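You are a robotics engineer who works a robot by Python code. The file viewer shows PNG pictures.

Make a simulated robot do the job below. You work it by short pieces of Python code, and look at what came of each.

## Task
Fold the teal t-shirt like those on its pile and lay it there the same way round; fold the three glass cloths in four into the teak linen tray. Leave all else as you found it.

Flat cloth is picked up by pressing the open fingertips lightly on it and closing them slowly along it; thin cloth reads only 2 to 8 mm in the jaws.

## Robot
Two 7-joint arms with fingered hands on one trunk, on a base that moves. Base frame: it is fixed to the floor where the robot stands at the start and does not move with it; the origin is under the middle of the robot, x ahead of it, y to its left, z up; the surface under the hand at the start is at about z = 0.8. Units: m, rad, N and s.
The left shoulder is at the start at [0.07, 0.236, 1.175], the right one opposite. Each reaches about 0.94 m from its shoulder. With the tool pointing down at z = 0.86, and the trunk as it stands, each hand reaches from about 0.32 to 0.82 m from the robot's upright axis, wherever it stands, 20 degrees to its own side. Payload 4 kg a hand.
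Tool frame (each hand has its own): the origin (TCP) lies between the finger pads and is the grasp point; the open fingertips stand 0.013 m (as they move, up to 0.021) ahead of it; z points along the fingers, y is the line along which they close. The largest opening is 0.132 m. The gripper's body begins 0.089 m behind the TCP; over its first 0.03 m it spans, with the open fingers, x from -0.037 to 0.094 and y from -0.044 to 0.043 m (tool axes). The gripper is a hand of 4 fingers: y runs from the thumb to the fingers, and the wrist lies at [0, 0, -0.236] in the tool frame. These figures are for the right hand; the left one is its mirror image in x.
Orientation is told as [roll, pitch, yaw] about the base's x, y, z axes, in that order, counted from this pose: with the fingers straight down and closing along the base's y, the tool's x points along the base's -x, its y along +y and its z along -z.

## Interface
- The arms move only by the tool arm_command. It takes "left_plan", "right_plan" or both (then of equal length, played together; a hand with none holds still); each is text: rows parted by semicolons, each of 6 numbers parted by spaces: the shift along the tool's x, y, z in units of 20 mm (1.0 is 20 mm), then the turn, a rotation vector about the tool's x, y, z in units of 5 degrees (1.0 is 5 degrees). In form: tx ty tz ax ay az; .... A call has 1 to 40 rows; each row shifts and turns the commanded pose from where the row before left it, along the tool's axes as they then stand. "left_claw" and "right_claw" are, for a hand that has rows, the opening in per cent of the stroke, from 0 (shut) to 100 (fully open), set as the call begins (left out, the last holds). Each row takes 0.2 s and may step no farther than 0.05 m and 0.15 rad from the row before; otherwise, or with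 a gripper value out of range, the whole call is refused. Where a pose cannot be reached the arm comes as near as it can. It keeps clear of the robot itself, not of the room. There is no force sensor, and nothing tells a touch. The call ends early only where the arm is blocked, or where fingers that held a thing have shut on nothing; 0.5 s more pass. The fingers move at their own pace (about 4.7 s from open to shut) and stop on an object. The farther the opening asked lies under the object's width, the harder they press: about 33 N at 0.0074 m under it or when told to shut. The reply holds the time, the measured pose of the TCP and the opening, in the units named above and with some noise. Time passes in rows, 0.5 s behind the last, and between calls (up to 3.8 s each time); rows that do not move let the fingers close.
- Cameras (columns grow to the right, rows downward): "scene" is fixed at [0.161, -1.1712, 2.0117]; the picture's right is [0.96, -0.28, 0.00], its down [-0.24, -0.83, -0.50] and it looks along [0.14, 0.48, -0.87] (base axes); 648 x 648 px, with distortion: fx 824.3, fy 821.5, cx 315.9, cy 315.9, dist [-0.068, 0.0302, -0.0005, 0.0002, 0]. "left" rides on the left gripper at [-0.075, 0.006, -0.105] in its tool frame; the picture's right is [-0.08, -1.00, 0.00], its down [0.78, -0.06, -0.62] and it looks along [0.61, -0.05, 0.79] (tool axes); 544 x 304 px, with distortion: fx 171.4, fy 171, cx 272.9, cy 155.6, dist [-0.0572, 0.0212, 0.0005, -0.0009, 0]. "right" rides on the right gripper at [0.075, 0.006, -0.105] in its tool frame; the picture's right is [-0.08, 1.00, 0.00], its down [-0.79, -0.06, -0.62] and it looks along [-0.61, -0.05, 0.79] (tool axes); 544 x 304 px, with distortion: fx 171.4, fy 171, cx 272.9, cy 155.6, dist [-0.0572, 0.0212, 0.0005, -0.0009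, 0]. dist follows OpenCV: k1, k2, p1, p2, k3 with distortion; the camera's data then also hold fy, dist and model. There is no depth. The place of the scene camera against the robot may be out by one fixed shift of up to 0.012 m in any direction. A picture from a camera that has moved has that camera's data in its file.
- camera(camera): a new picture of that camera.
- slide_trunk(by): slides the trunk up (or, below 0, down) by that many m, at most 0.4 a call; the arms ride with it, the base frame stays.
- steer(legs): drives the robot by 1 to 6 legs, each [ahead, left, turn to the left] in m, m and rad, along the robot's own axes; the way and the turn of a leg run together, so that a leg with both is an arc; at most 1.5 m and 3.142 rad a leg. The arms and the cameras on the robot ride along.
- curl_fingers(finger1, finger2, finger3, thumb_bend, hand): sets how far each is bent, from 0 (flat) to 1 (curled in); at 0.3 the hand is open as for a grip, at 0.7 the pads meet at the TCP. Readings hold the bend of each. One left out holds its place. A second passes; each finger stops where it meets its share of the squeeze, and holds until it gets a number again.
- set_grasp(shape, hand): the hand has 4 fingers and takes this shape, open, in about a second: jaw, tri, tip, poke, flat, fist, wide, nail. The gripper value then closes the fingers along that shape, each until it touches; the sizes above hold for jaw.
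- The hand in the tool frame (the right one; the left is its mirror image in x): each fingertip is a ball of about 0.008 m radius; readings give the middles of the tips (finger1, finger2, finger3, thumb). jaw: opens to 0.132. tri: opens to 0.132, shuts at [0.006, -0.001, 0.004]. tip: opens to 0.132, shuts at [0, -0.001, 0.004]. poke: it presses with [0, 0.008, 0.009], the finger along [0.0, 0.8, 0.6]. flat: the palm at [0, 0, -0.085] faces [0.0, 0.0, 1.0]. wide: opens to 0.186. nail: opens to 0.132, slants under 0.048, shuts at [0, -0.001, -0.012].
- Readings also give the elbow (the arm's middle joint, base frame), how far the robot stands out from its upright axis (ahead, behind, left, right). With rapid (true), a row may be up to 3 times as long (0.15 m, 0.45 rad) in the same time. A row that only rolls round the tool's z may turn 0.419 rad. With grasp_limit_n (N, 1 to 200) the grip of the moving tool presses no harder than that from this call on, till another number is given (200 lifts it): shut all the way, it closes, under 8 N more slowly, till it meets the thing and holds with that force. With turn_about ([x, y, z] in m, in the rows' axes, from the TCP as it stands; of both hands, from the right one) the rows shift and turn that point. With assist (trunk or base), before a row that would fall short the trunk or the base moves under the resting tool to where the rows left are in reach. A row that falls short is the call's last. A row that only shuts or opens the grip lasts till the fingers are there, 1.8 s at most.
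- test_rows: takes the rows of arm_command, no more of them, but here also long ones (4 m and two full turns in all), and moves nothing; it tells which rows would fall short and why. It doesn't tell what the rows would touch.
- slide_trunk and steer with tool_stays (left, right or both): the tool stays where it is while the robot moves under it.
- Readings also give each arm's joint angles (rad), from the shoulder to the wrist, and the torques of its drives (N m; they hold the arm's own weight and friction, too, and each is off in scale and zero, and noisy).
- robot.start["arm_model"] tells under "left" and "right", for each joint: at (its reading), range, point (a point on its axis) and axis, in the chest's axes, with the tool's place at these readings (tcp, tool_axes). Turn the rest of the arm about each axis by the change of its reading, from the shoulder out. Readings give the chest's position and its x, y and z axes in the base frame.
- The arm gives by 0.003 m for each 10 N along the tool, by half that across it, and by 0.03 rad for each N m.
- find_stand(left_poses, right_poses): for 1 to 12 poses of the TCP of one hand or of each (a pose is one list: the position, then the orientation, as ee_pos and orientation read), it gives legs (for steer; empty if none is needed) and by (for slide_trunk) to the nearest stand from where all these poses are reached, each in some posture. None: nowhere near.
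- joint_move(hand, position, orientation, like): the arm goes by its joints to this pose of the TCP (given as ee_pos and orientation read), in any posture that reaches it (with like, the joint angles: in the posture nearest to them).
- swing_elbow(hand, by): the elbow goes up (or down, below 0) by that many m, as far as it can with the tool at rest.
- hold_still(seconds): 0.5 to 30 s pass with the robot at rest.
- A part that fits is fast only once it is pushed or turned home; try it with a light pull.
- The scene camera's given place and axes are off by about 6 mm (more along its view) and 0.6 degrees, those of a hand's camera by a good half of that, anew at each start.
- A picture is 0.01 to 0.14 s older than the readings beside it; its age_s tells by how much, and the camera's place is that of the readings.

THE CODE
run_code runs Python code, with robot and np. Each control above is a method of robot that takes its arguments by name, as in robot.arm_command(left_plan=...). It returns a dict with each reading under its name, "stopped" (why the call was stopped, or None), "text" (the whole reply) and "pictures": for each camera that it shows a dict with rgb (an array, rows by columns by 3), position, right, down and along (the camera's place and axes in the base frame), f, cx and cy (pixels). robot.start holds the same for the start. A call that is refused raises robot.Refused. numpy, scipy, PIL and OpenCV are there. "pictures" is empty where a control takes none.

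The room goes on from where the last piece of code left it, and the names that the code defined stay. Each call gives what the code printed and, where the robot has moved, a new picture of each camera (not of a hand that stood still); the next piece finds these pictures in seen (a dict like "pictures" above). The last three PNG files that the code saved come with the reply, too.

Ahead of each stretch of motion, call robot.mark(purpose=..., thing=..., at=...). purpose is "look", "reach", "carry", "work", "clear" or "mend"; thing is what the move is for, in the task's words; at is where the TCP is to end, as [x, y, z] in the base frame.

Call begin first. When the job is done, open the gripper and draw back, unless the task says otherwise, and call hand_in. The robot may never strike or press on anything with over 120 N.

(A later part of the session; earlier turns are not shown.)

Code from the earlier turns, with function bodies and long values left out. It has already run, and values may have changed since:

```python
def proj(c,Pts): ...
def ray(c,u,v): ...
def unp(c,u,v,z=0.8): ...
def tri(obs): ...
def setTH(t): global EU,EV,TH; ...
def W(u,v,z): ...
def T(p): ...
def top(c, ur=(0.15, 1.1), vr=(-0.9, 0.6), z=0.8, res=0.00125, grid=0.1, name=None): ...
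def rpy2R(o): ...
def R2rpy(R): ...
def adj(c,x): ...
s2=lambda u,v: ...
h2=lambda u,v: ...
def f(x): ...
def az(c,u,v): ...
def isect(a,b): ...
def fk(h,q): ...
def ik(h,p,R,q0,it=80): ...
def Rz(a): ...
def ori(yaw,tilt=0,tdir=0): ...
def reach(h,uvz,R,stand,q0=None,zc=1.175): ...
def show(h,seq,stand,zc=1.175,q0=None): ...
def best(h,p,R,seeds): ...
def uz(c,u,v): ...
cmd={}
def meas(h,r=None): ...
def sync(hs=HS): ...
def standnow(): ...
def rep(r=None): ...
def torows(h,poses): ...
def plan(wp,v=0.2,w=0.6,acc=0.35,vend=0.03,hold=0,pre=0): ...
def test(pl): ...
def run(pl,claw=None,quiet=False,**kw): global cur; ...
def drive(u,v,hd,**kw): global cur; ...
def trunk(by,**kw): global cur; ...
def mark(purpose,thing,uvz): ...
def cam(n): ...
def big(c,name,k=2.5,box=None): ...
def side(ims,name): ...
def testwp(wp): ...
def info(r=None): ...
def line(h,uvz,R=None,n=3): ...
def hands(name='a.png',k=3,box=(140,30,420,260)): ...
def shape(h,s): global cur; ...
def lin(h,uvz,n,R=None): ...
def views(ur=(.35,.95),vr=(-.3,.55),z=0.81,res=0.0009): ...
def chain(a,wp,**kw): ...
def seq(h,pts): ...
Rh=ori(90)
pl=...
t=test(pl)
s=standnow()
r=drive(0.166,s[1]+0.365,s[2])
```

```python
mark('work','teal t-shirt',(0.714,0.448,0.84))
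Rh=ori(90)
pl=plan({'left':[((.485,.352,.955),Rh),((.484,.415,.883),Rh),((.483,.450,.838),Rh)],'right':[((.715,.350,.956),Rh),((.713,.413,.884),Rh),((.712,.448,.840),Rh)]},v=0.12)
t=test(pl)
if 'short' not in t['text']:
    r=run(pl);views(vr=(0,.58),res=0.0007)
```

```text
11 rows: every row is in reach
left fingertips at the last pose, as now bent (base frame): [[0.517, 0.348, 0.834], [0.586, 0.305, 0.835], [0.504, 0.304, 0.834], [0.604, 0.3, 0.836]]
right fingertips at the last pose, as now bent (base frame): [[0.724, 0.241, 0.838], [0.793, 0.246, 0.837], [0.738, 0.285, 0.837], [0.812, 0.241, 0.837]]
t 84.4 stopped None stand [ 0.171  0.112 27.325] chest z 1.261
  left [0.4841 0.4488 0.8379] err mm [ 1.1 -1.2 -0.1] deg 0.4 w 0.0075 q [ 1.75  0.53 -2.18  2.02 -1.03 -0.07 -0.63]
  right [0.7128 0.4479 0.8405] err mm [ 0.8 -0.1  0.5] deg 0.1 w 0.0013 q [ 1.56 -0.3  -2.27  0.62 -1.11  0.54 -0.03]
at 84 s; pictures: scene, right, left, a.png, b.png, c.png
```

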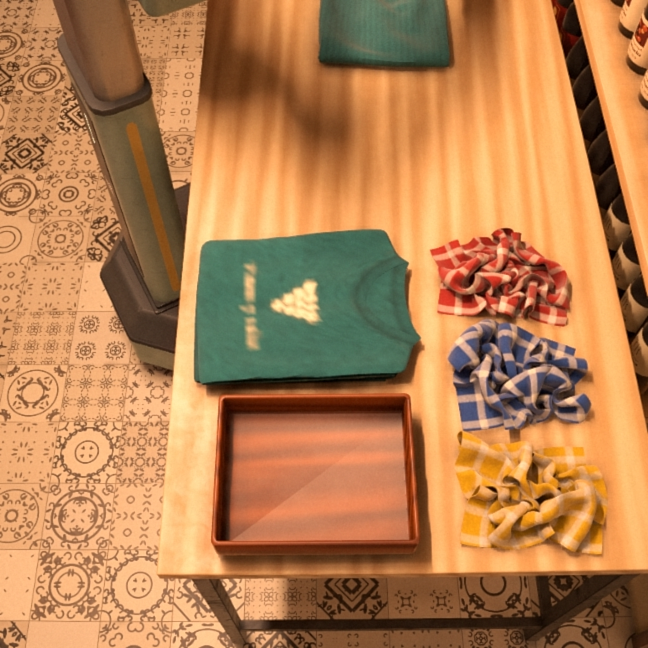

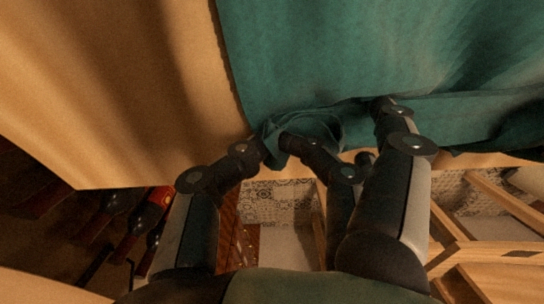

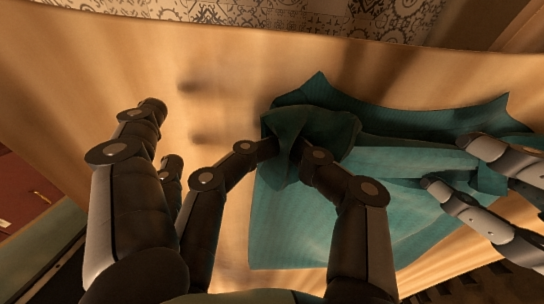

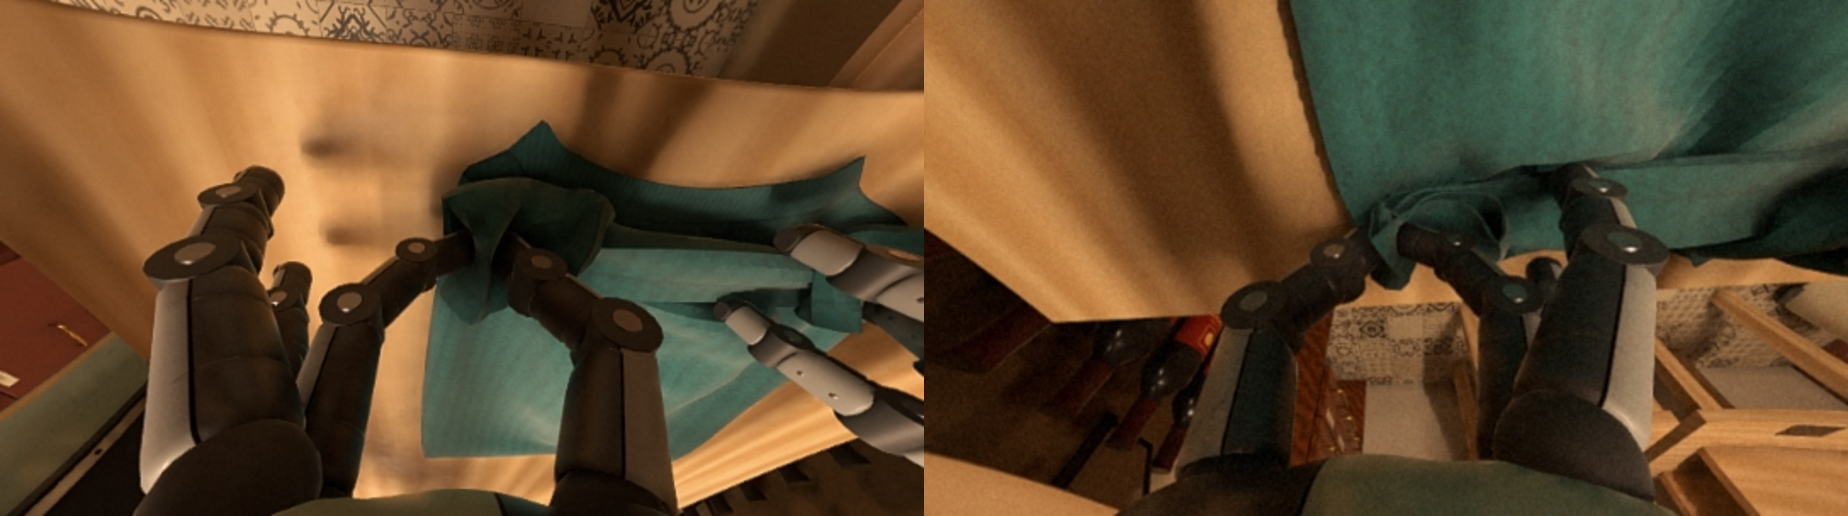

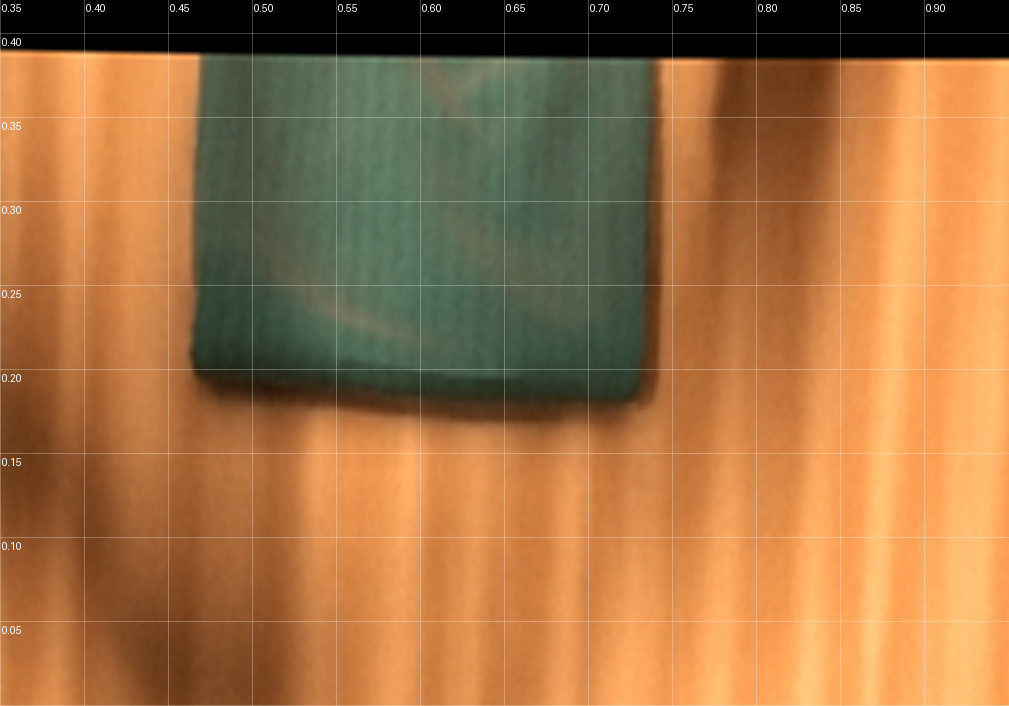

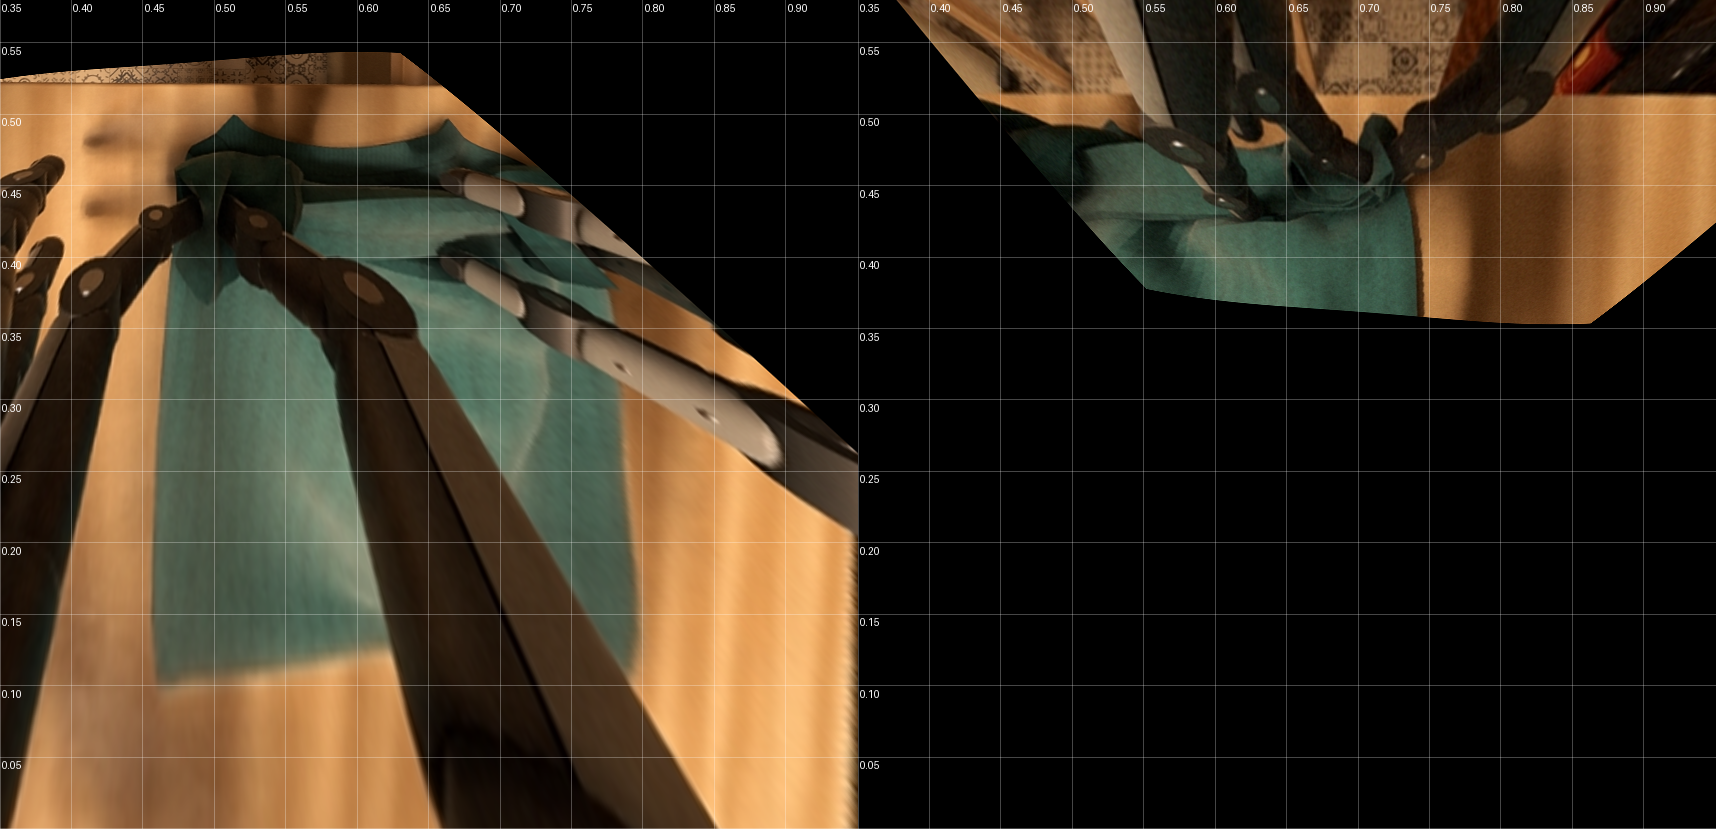

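```python
mark('clear','teal t-shirt',(0.72,0.36,0.95))
a={'left':lin('left',(.468,.456,.842),7),'right':lin('right',(.724,.452,.844),7)}
pl=chain(a,{'left':[((.465,.45,.90),ori(85)),((.45,.38,.95),ori(70))],'right':[((.724,.43,.90),ori(85)),((.715,.28,.95),ori(70))]},v=0.2)
t=test(pl)
if 'short' not in t['text']:
    r=run(pl,claw={'left':.046,'right':.046});views(vr=(0,.58),res=0.0007)
```

```text
16 rows: every row is in reach
left fingertips at the last pose, as now bent (base frame): [[0.486, 0.31, 0.946], [0.536, 0.246, 0.947], [0.458, 0.273, 0.946], [0.551, 0.235, 0.948]]
right fingertips at the last pose, as now bent (base frame): [[0.687, 0.107, 0.948], [0.753, 0.088, 0.947], [0.714, 0.144, 0.947], [0.769, 0.077, 0.947]]
t 88.6 stopped None stand [ 0.171  0.112 27.325] chest z 1.261
  left [0.4509 0.3789 0.9506] err mm [ 0.9 -1.1  0.6] deg 0.1 w 0.0462 q [ 2.    0.46 -2.03  2.31 -1.13  0.11 -0.61]
  right [0.7153 0.2792 0.9508] err mm [ 0.3 -0.8  0.8] deg 0.3 w 0.047 q [ 1.85  0.36 -1.98  1.59 -1.25  0.26  0.48]
at 89 s; pictures: scene, right, left, a.png, b.png, c.png
```

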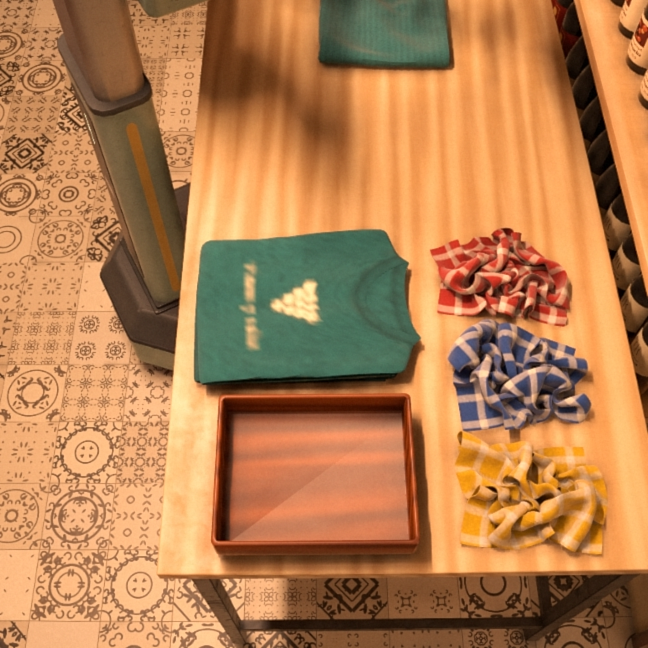

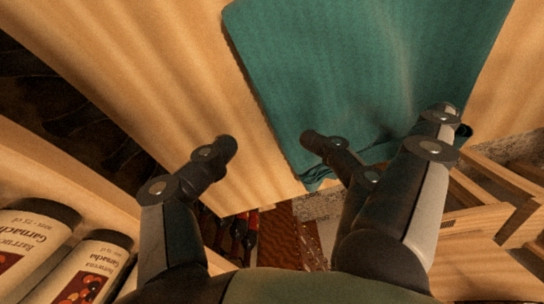

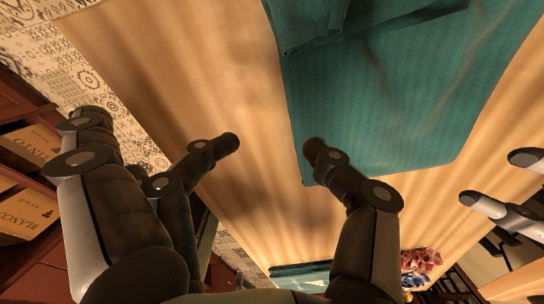

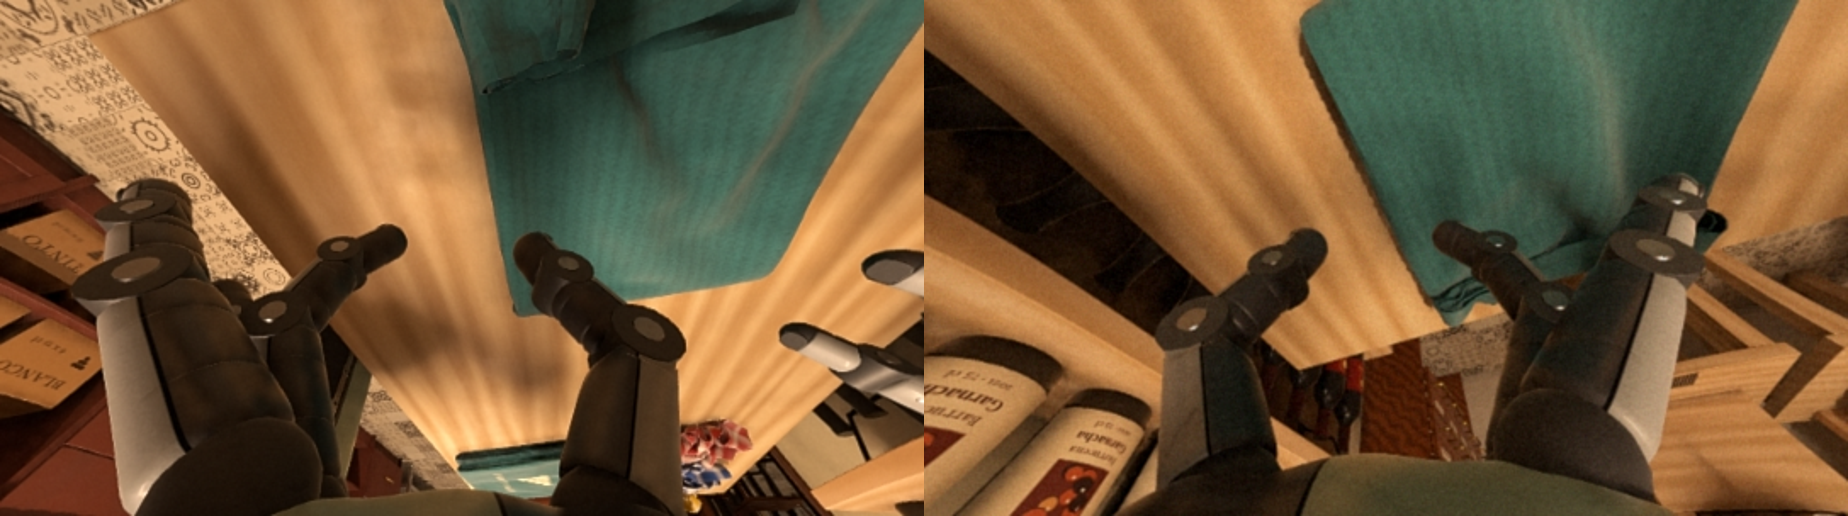

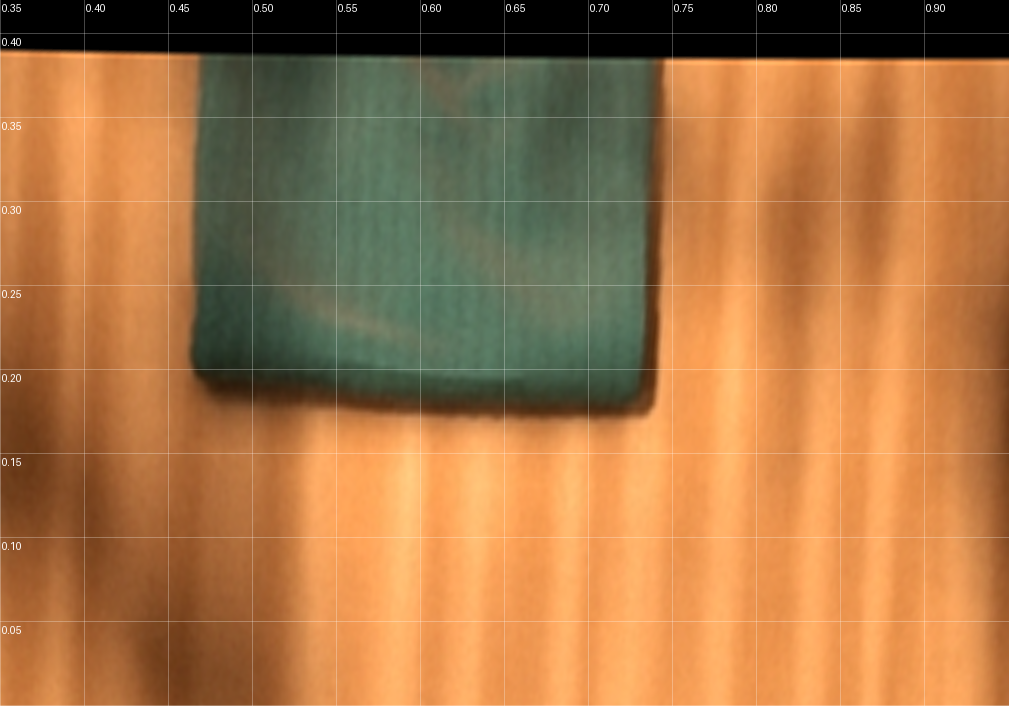

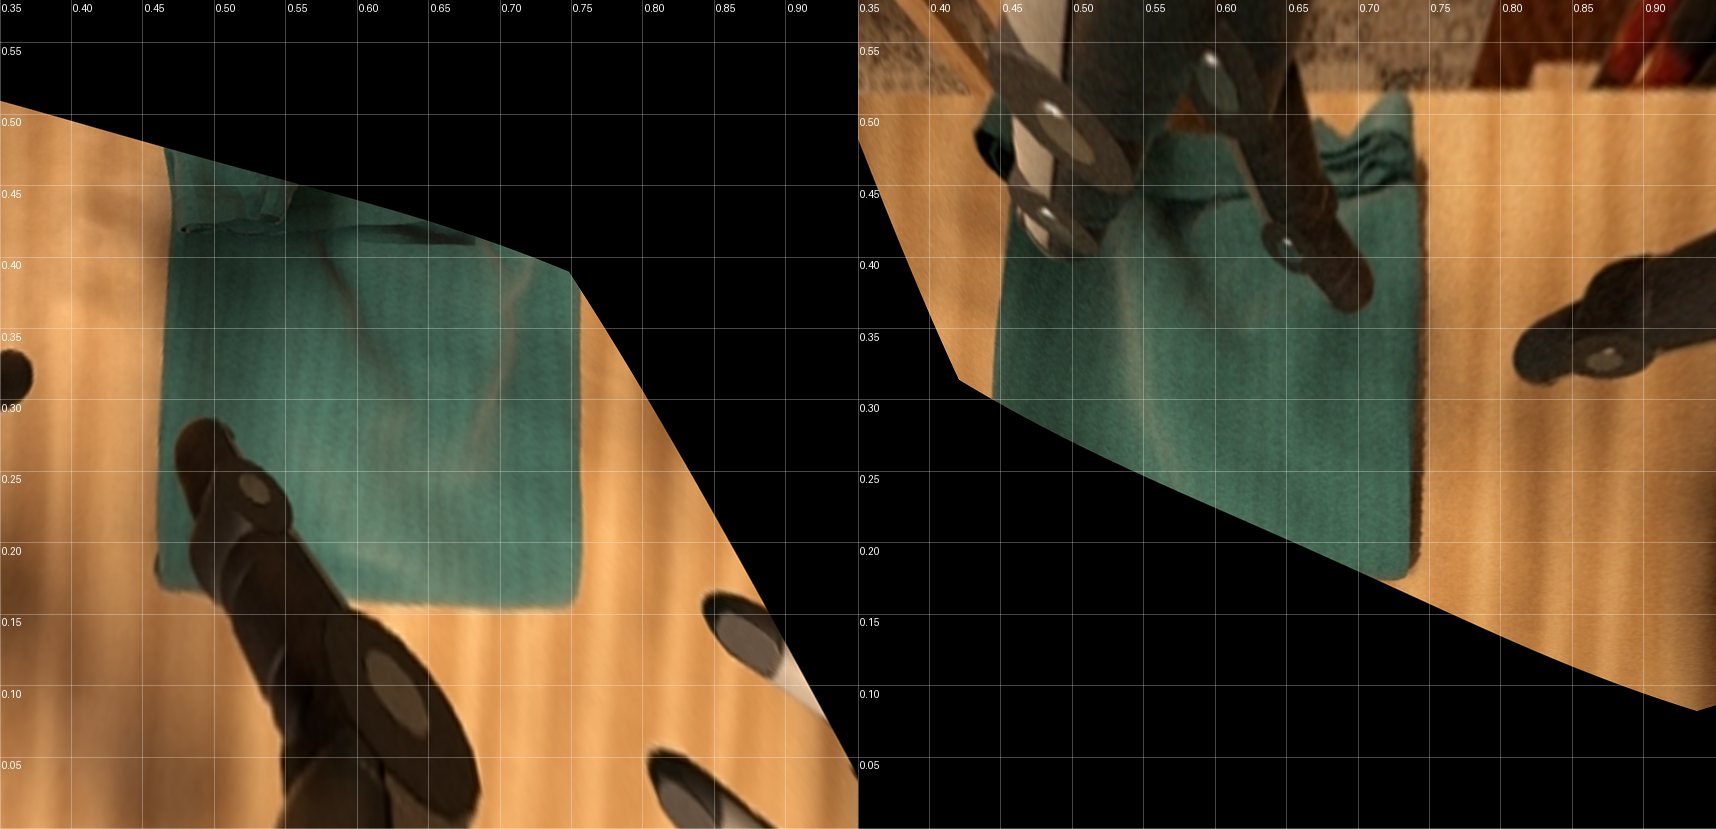

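```python
qL=[1.9,0.4,-2.2,1.7,-1.0,0.2,-1.7];qR=[1.8,-0.1,-2.1,1.9,-1.0,0.1,0.4]
for zc in (1.34,1.42):
    st_=(0.17,0.14,0);print('chest',zc)
    show('left',[((.707,.2,.82),(0,6,90)),((.707,.2,1.05),(0,0,90)),((.707,.17,1.2),(0,0,0)),((.78,.24,1.25),(45,10,0)),((.82,.25,1.25),(90,20,0))],st_,zc,qL)
    show('right',[((.495,.2,.82),(0,6,90)),((.495,.2,1.05),(0,0,90)),((.495,.17,1.2),(0,0,0)),((.63,.09,1.25),(45,10,0)),((.82,.04,1.25),(90,20,0))],st_,zc,qR)
    st_=(-0.08,-0.395,0)
    show('left',[((.62,-.29,1.22),(90,20,0)),((.45,-.29,1.03),(90,25,0)),((.27,-.29,.865),(90,30,0)),((.23,-.29,.9),(90,30,0))],st_,zc,qL)
```

```text
chest 1.34
l (0.707, 0.2, 0.82) (0, 6, 90) err 0.000 [ 1.54 -0.01 -2.33  1.26 -0.93  0.17 -1.82] elb [0.58 0.35 1.31]
l (0.707, 0.2, 1.05) (0, 0, 90) err 0.000 [ 1.98  0.23 -2.11  1.63 -1.11  0.38 -1.76] elb [0.56 0.43 1.46]
l (0.707, 0.17, 1.2) (0, 0, 0) err 0.000 [ 2.22  0.15 -2.02  1.51 -1.28  0.67 -1.83] elb [0.52 0.4  1.54]
l (0.78, 0.24, 1.25) (45, 10, 0) err 0.000 [ 2.24  0.26 -2.    1.39 -1.37  0.52 -1.28] elb [0.51 0.44 1.54]
l (0.82, 0.25, 1.25) (90, 20, 0) err 0.000 [ 2.17  0.33 -1.9   1.42 -1.36  0.27 -0.49] elb [0.52 0.46 1.52]
r (0.495, 0.2, 0.82) (0, 6, 90) err 0.000 [ 1.38  0.01 -2.09  1.8  -0.99 -0.32  1.73] elb [ 0.57 -0.07  1.26]
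r (0.495, 0.2, 1.05) (0, 0, 90) err 0.000 [ 1.78  0.01 -1.67  2.05 -1.38  0.14  2.04] elb [ 0.58 -0.07  1.41]
r (0.495, 0.17, 1.2) (0, 0, 0) err 0.000 [ 2.1   0.15 -1.48  2.1  -1.44  0.54  2.01] elb [ 0.53 -0.12  1.52]
r (0.63, 0.09, 1.25) (45, 10, 0) err 0.000 [ 2.28  0.36 -1.72  1.94 -1.43  0.49  0.79] elb [ 0.49 -0.19  1.56]
r (0.82, 0.04, 1.25) (90, 20, 0) err 0.000 [ 2.25  0.28 -2.03  1.44 -1.25  0.36 -0.43] elb [ 0.51 -0.17  1.54]
l (0.62, -0.29, 1.22) (90, 20, 0) err 0.000 [ 2.08  0.23 -1.95  1.19 -1.31  0.27 -0.61] elb [ 0.29 -0.11  1.5 ]
l (0.45, -0.29, 1.03) (90, 25, 0) err 0.000 [ 1.85  0.47 -1.99  2.06 -1.2  -0.34 -0.01] elb [ 0.3  -0.03  1.42]
l (0.27, -0.29, 0.865) (90, 30, 0) err 0.000 [ 1.44  0.08 -2.33  2.25 -1.44 -0.99  0.8 ] elb [ 0.33 -0.15  1.27]
l (0.23, -0.29, 0.9) (90, 30, 0) err 0.000 [ 1.63 -0.33 -2.49  2.43 -1.44 -0.85  1.34] elb [ 0.31 -0.29  1.33]
chest 1.42
l (0.707, 0.2, 0.82) (0, 6, 90) err 0.000 [ 1.35 -0.09 -2.41  1.   -0.85  0.18 -1.89] elb [0.57 0.32 1.32]
l (0.707, 0.2, 1.05) (0, 0, 90) err 0.000 [ 1.83  0.2  -2.17  1.58 -1.03  0.26 -1.77] elb [0.57 0.42 1.49]
l (0.707, 0.17, 1.2) (0, 0, 0) err 0.000 [ 2.08  0.16 -2.04  1.57 -1.2   0.51 -1.76] elb [0.54 0.4  1.58]
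l (0.78, 0.24, 1.25) (45, 10, 0) err 0.000 [ 2.11  0.31 -2.    1.5  -1.29  0.37 -1.19] elb [0.53 0.45 1.58]
l (0.82, 0.25, 1.25) (90, 20, 0) err 0.000 [ 2.03  0.37 -1.91  1.52 -1.28  0.13 -0.43] elb [0.54 0.47 1.56]
r (0.495, 0.2, 0.82) (0, 6, 90) err 0.000 [ 1.22 -0.01 -2.17  1.59 -0.87 -0.36  1.56] elb [ 0.56 -0.07  1.28]
r (0.495, 0.2, 1.05) (0, 0, 90) err 0.000 [ 1.6  -0.01 -1.79  1.98 -1.36 -0.05  1.98] elb [ 0.58 -0.06  1.43]
r (0.495, 0.17, 1.2) (0, 0, 0) err 0.000 [ 1.91  0.12 -1.55  2.15 -1.44  0.32  2.05] elb [ 0.56 -0.11  1.54]
r (0.63, 0.09, 1.25) (45, 10, 0) err 0.000 [ 2.08  0.37 -1.71  2.02 -1.42  0.28  0.87] elb [ 0.53 -0.19  1.58]
r (0.82, 0.04, 1.25) (90, 20, 0) err 0.000 [ 2.07  0.33 -1.96  1.51 -1.24  0.16 -0.39] elb [ 0.54 -0.18  1.57]
l (0.62, -0.29, 1.22) (90, 20, 0) err 0.000 [ 1.95  0.27 -1.95  1.27 -1.22  0.14 -0.55] elb [ 0.31 -0.09  1.54]
l (0.45, -0.29, 1.03) (90, 25, 0) err 0.000 [ 1.69  0.44 -2.06  1.97 -1.08 -0.5  -0.09] elb [ 0.31 -0.04  1.45]
l (0.27, -0.29, 0.865) (90, 30, 0) err 0.000 [ 1.23  0.25 -2.32  2.04 -1.07 -1.16  0.25] elb [ 0.3  -0.1   1.29]
l (0.23, -0.29, 0.9) (90, 30, 0) err 0.000 [ 1.34 -0.13 -2.52  2.17 -1.44 -1.05  1.04] elb [ 0.31 -0.22  1.32]
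at 89 s; pictures: none, as the robot has not moved
```

```python
mark('reach','teal t-shirt',(0.705,0.2,0.87))
r=drive(0.165,0.135,0)
Rg=ori(0,6,90)
pl=plan({'left':[((.66,.215,.915),ori(15)),((.705,.197,.875),Rg)],'right':[((.54,.10,.925),ori(15)),((.497,.207,.875),Rg)]},v=0.2)
t=test(pl)
if 'short' not in t['text']:
    r=run(pl);views(vr=(0,.58),res=0.0007)
```

```text
t 90.7 stopped None stand [0.165 0.136 0.109] chest z 1.2608
  left [0.5368 0.2415 0.9502] err mm [0. 0. 0.] deg 0.0 w 0.0462 q [ 2.    0.46 -2.03  2.31 -1.13  0.11 -0.61]
  right [0.7252 0.0308 0.9507] err mm [0. 0. 0.] deg 0.0 w 0.047 q [ 1.85  0.36 -1.98  1.59 -1.25  0.26  0.47]
12 rows: every row is in reach
left fingertips at the last pose, as now bent (base frame): [[0.781, 0.096, 0.898], [0.741, 0.034, 0.873], [0.736, 0.106, 0.896], [0.724, -0.027, 0.867]]
right fingertips at the last pose, as now bent (base frame): [[0.538, 0.172, 0.897], [0.542, 0.098, 0.873], [0.582, 0.16, 0.897], [0.525, 0.037, 0.868]]
t 93.4 stopped None stand [0.165 0.136 0.109] chest z 1.2611
  left [0.705  0.1973 0.8744] err mm [ 0.   0.3 -0.6] deg 0.2 w 0.0462 q [ 1.84  0.09 -2.24  1.53 -1.04  0.28 -1.72]
  right [0.4958 0.207  0.8743] err mm [-1.2  0.  -0.7] deg 0.4 w 0.047 q [ 1.66  0.01 -1.89  2.02 -1.15 -0.1   1.97]
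at 93 s; pictures: scene, right, left, a.png, b.png, c.png
```

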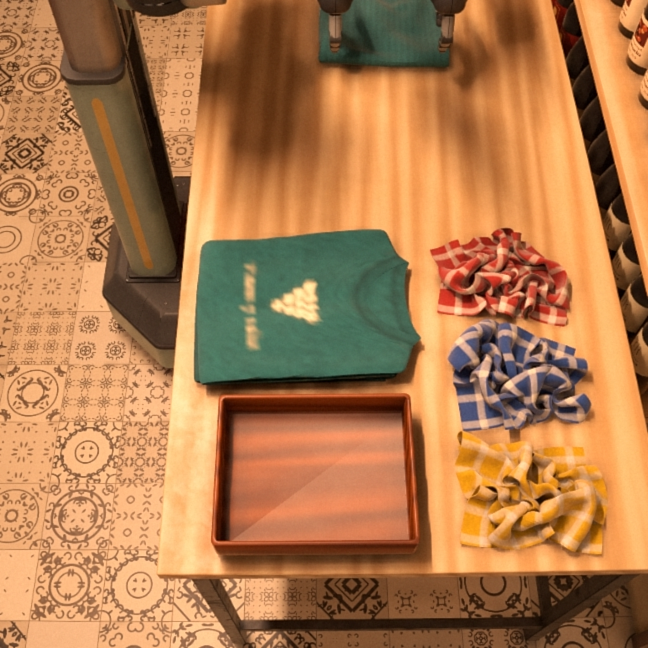

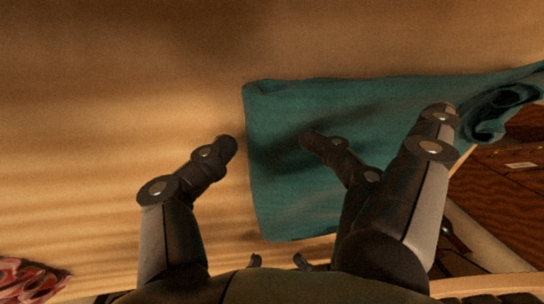

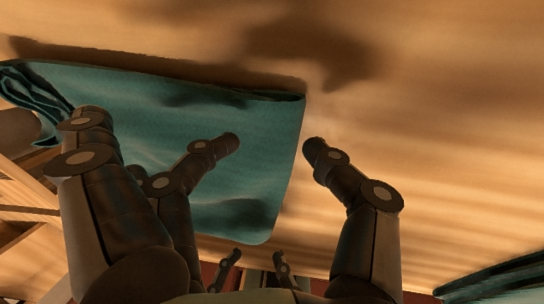

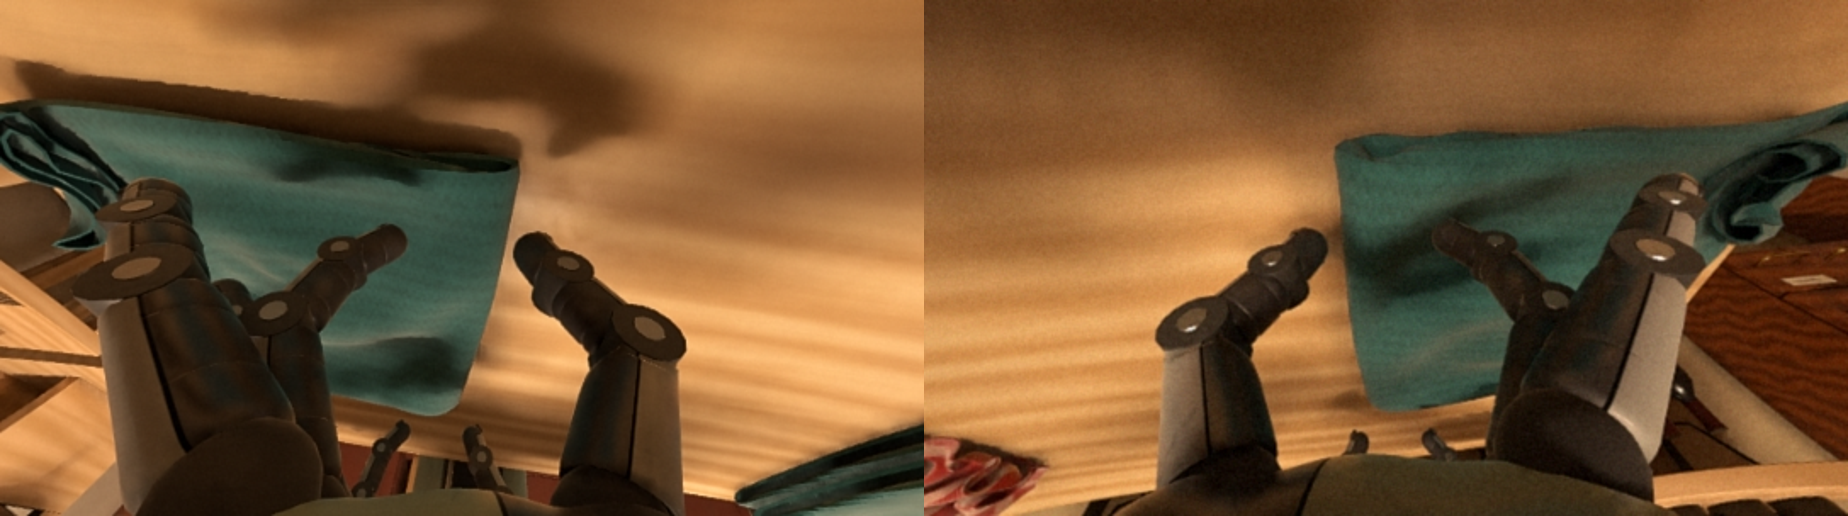

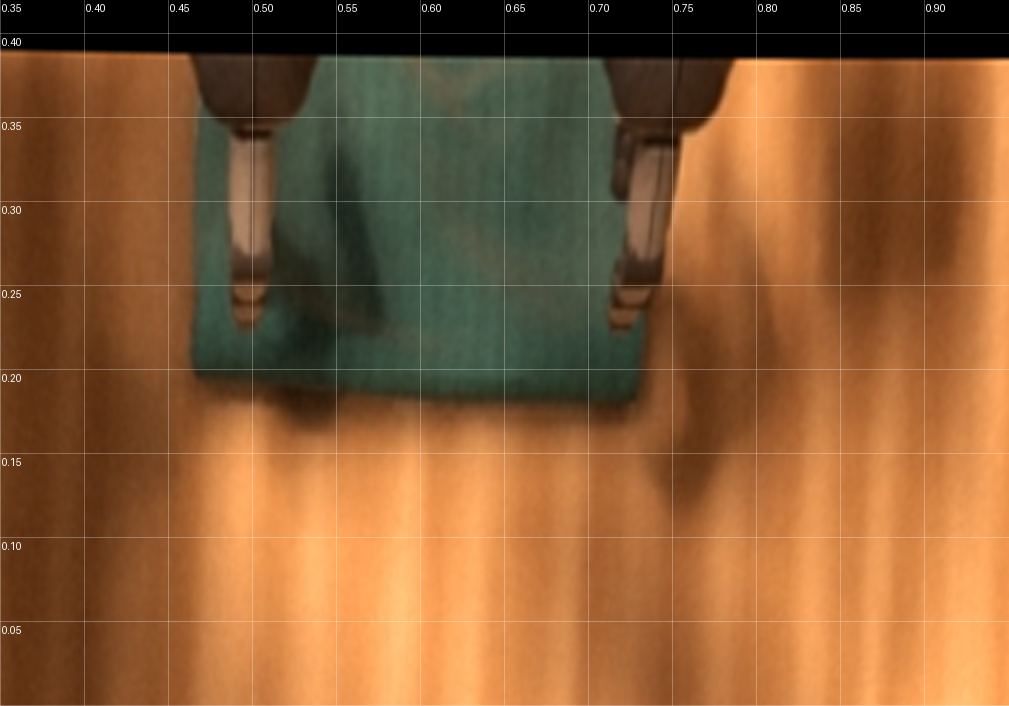

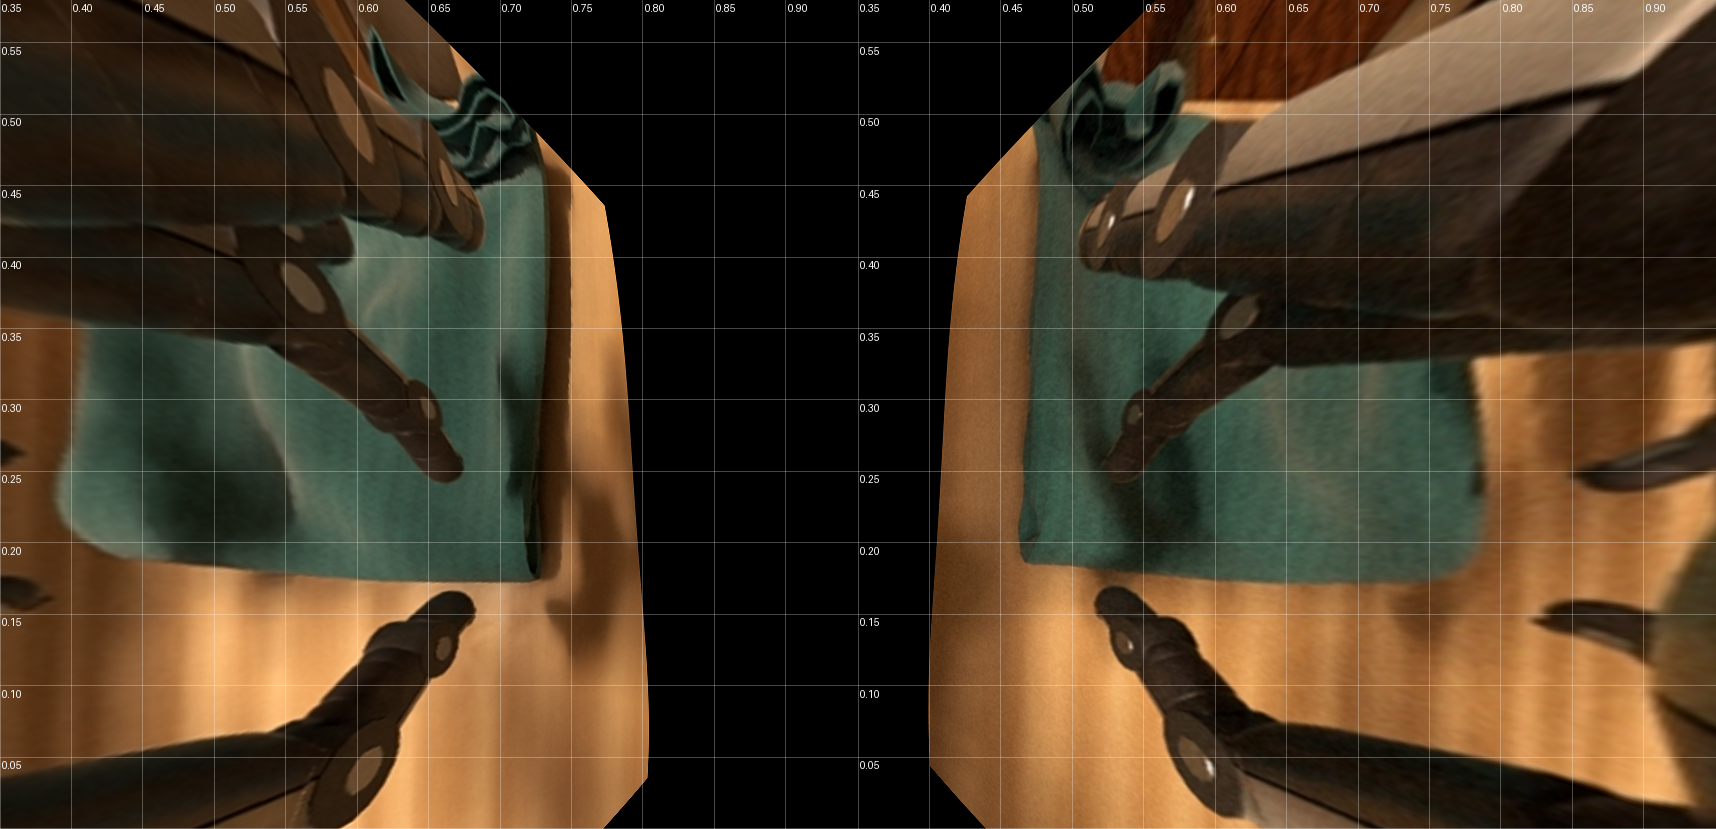

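```python
mark('reach','teal t-shirt',(0.703,0.195,0.815))
pl=plan({'left':[((.703,.195,.84),Rg),((.703,.195,.8145),Rg)],'right':[((.496,.206,.842),Rg),((.496,.206,.8175),Rg)]},v=0.08,vend=0.015)
r=run(pl);info();hands()
```

```text
t 94.9 stopped None stand [0.165 0.136 0.109] chest z 1.2631
  left [0.7035 0.1953 0.8178] err mm [0.5 0.3 3.3] deg 0.4 w 0.047 q [ 1.7   0.06 -2.24  1.44 -1.03  0.19 -1.76]
  right [0.4948 0.2062 0.821 ] err mm [-1.2  0.2  3.5] deg 0.4 w 0.0478 q [ 1.55 -0.   -1.99  1.94 -1.09 -0.21  1.89]
left bend [0.01, 0.56, 0.02, 0.56] tips(tool) [[-0.0236, 0.1031, -0.0117], [0.0001, 0.0309, 0.0049], [0.023, 0.1006, -0.01], [0.0001, -0.032, 0.0025]] 
   tips(uvz) [[0.7265, 0.2967, 0.8404], [0.7033, 0.2265, 0.8162], [0.6799, 0.2942, 0.8383], [0.7036, 0.1637, 0.8119]] 
   tq [18.59, -0.26, 4.86, -2.78, 0.1, 0.13, -0.23]
right bend [0.0, 0.56, 0.0, 0.56] tips(tool) [[0.0236, 0.1027, -0.012], [-0.0003, 0.0309, 0.0056], [-0.0236, 0.1024, -0.0116], [0.0003, -0.0329, 0.0024]] 
   tips(uvz) [[0.4705, 0.307, 0.8436], [0.4949, 0.2375, 0.8187], [0.5177, 0.307, 0.8434], [0.4947, 0.1738, 0.8152]] 
   tq [10.13, -1.79, 4.62, -1.45, 0.05, 0.21, -0.16]
at 95 s; pictures: scene, right, left, a.png
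```

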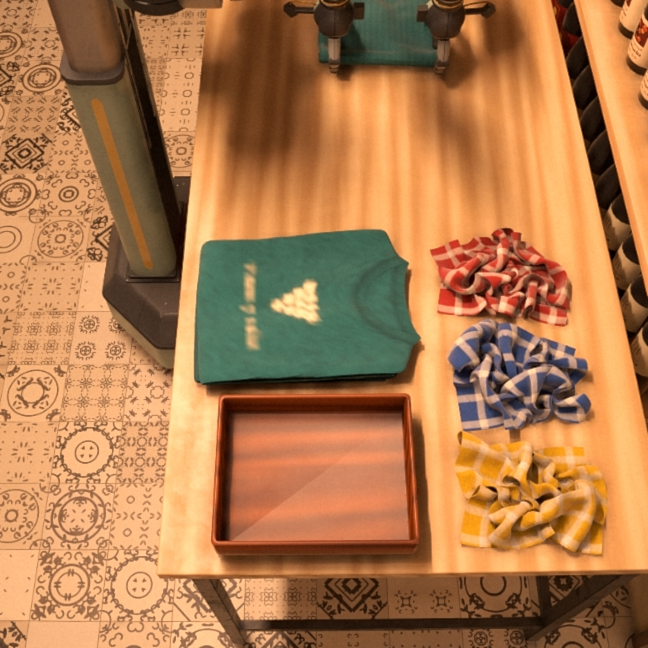

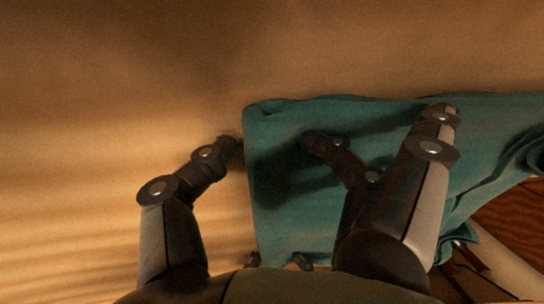

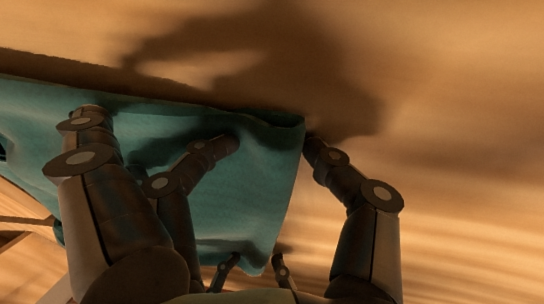

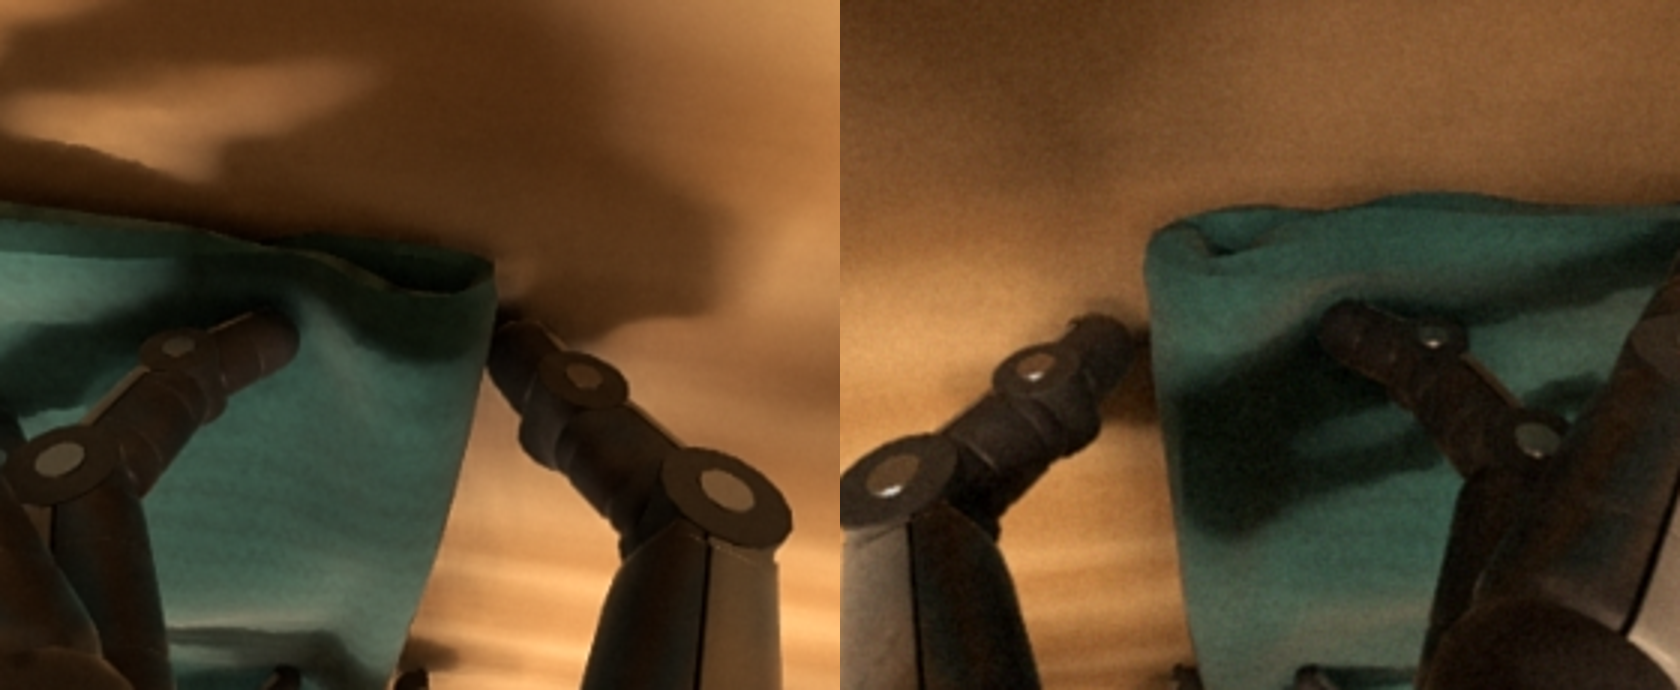

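```python
mark('work','teal t-shirt',(0.703,0.21,0.818))
r=run({'left':seq('left',[((.703,.209,.8165),7),((.703,.210,.819),4)]),'right':seq('right',[((.496,.220,.8195),7),((.496,.221,.822),4)])},claw={'left':0,'right':0});info();hands()
```

```text
t 97.6 stopped None stand [0.165 0.136 0.109] chest z 1.262
  left [0.7032 0.2101 0.8205] err mm [0.2 0.1 1.5] deg 0.1 w 0.0067 q [ 1.72  0.1  -2.25  1.47 -1.03  0.18 -1.77]
  right [0.4955 0.2216 0.8227] err mm [-0.5  0.6  0.7] deg 0.4 w 0.011 q [ 1.55 -0.04 -1.97  1.9  -1.1  -0.19  1.9 ]
left bend [0.02, 0.63, 0.03, 0.7] tips(tool) [[-0.0228, 0.1027, -0.0119], [0.0, 0.0186, 0.0048], [0.0226, 0.1001, -0.0099], [-0.0004, -0.0059, 0.0037]] 
   tips(uvz) [[0.7258, 0.3111, 0.8431], [0.7031, 0.2291, 0.8177], [0.6804, 0.3086, 0.8408], [0.7036, 0.2047, 0.8162]] 
   tq [19.34, 0.48, 5.46, -2.63, -0.16, -0.14, -0.18]
right bend [0.09, 0.68, 0.09, 0.69] tips(tool) [[0.0232, 0.0956, -0.0062], [0.0001, 0.013, 0.0024], [-0.0233, 0.0957, -0.0057], [0.0, -0.0089, 0.0015]] 
   tips(uvz) [[0.4717, 0.3159, 0.8388], [0.4953, 0.2348, 0.8217], [0.5182, 0.3163, 0.8385], [0.4956, 0.2129, 0.8203]] 
   tq [11.53, -1.96, 6.29, 0.2, -0.13, -0.02, -0.1]
at 98 s; pictures: scene, right, left, a.png
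```

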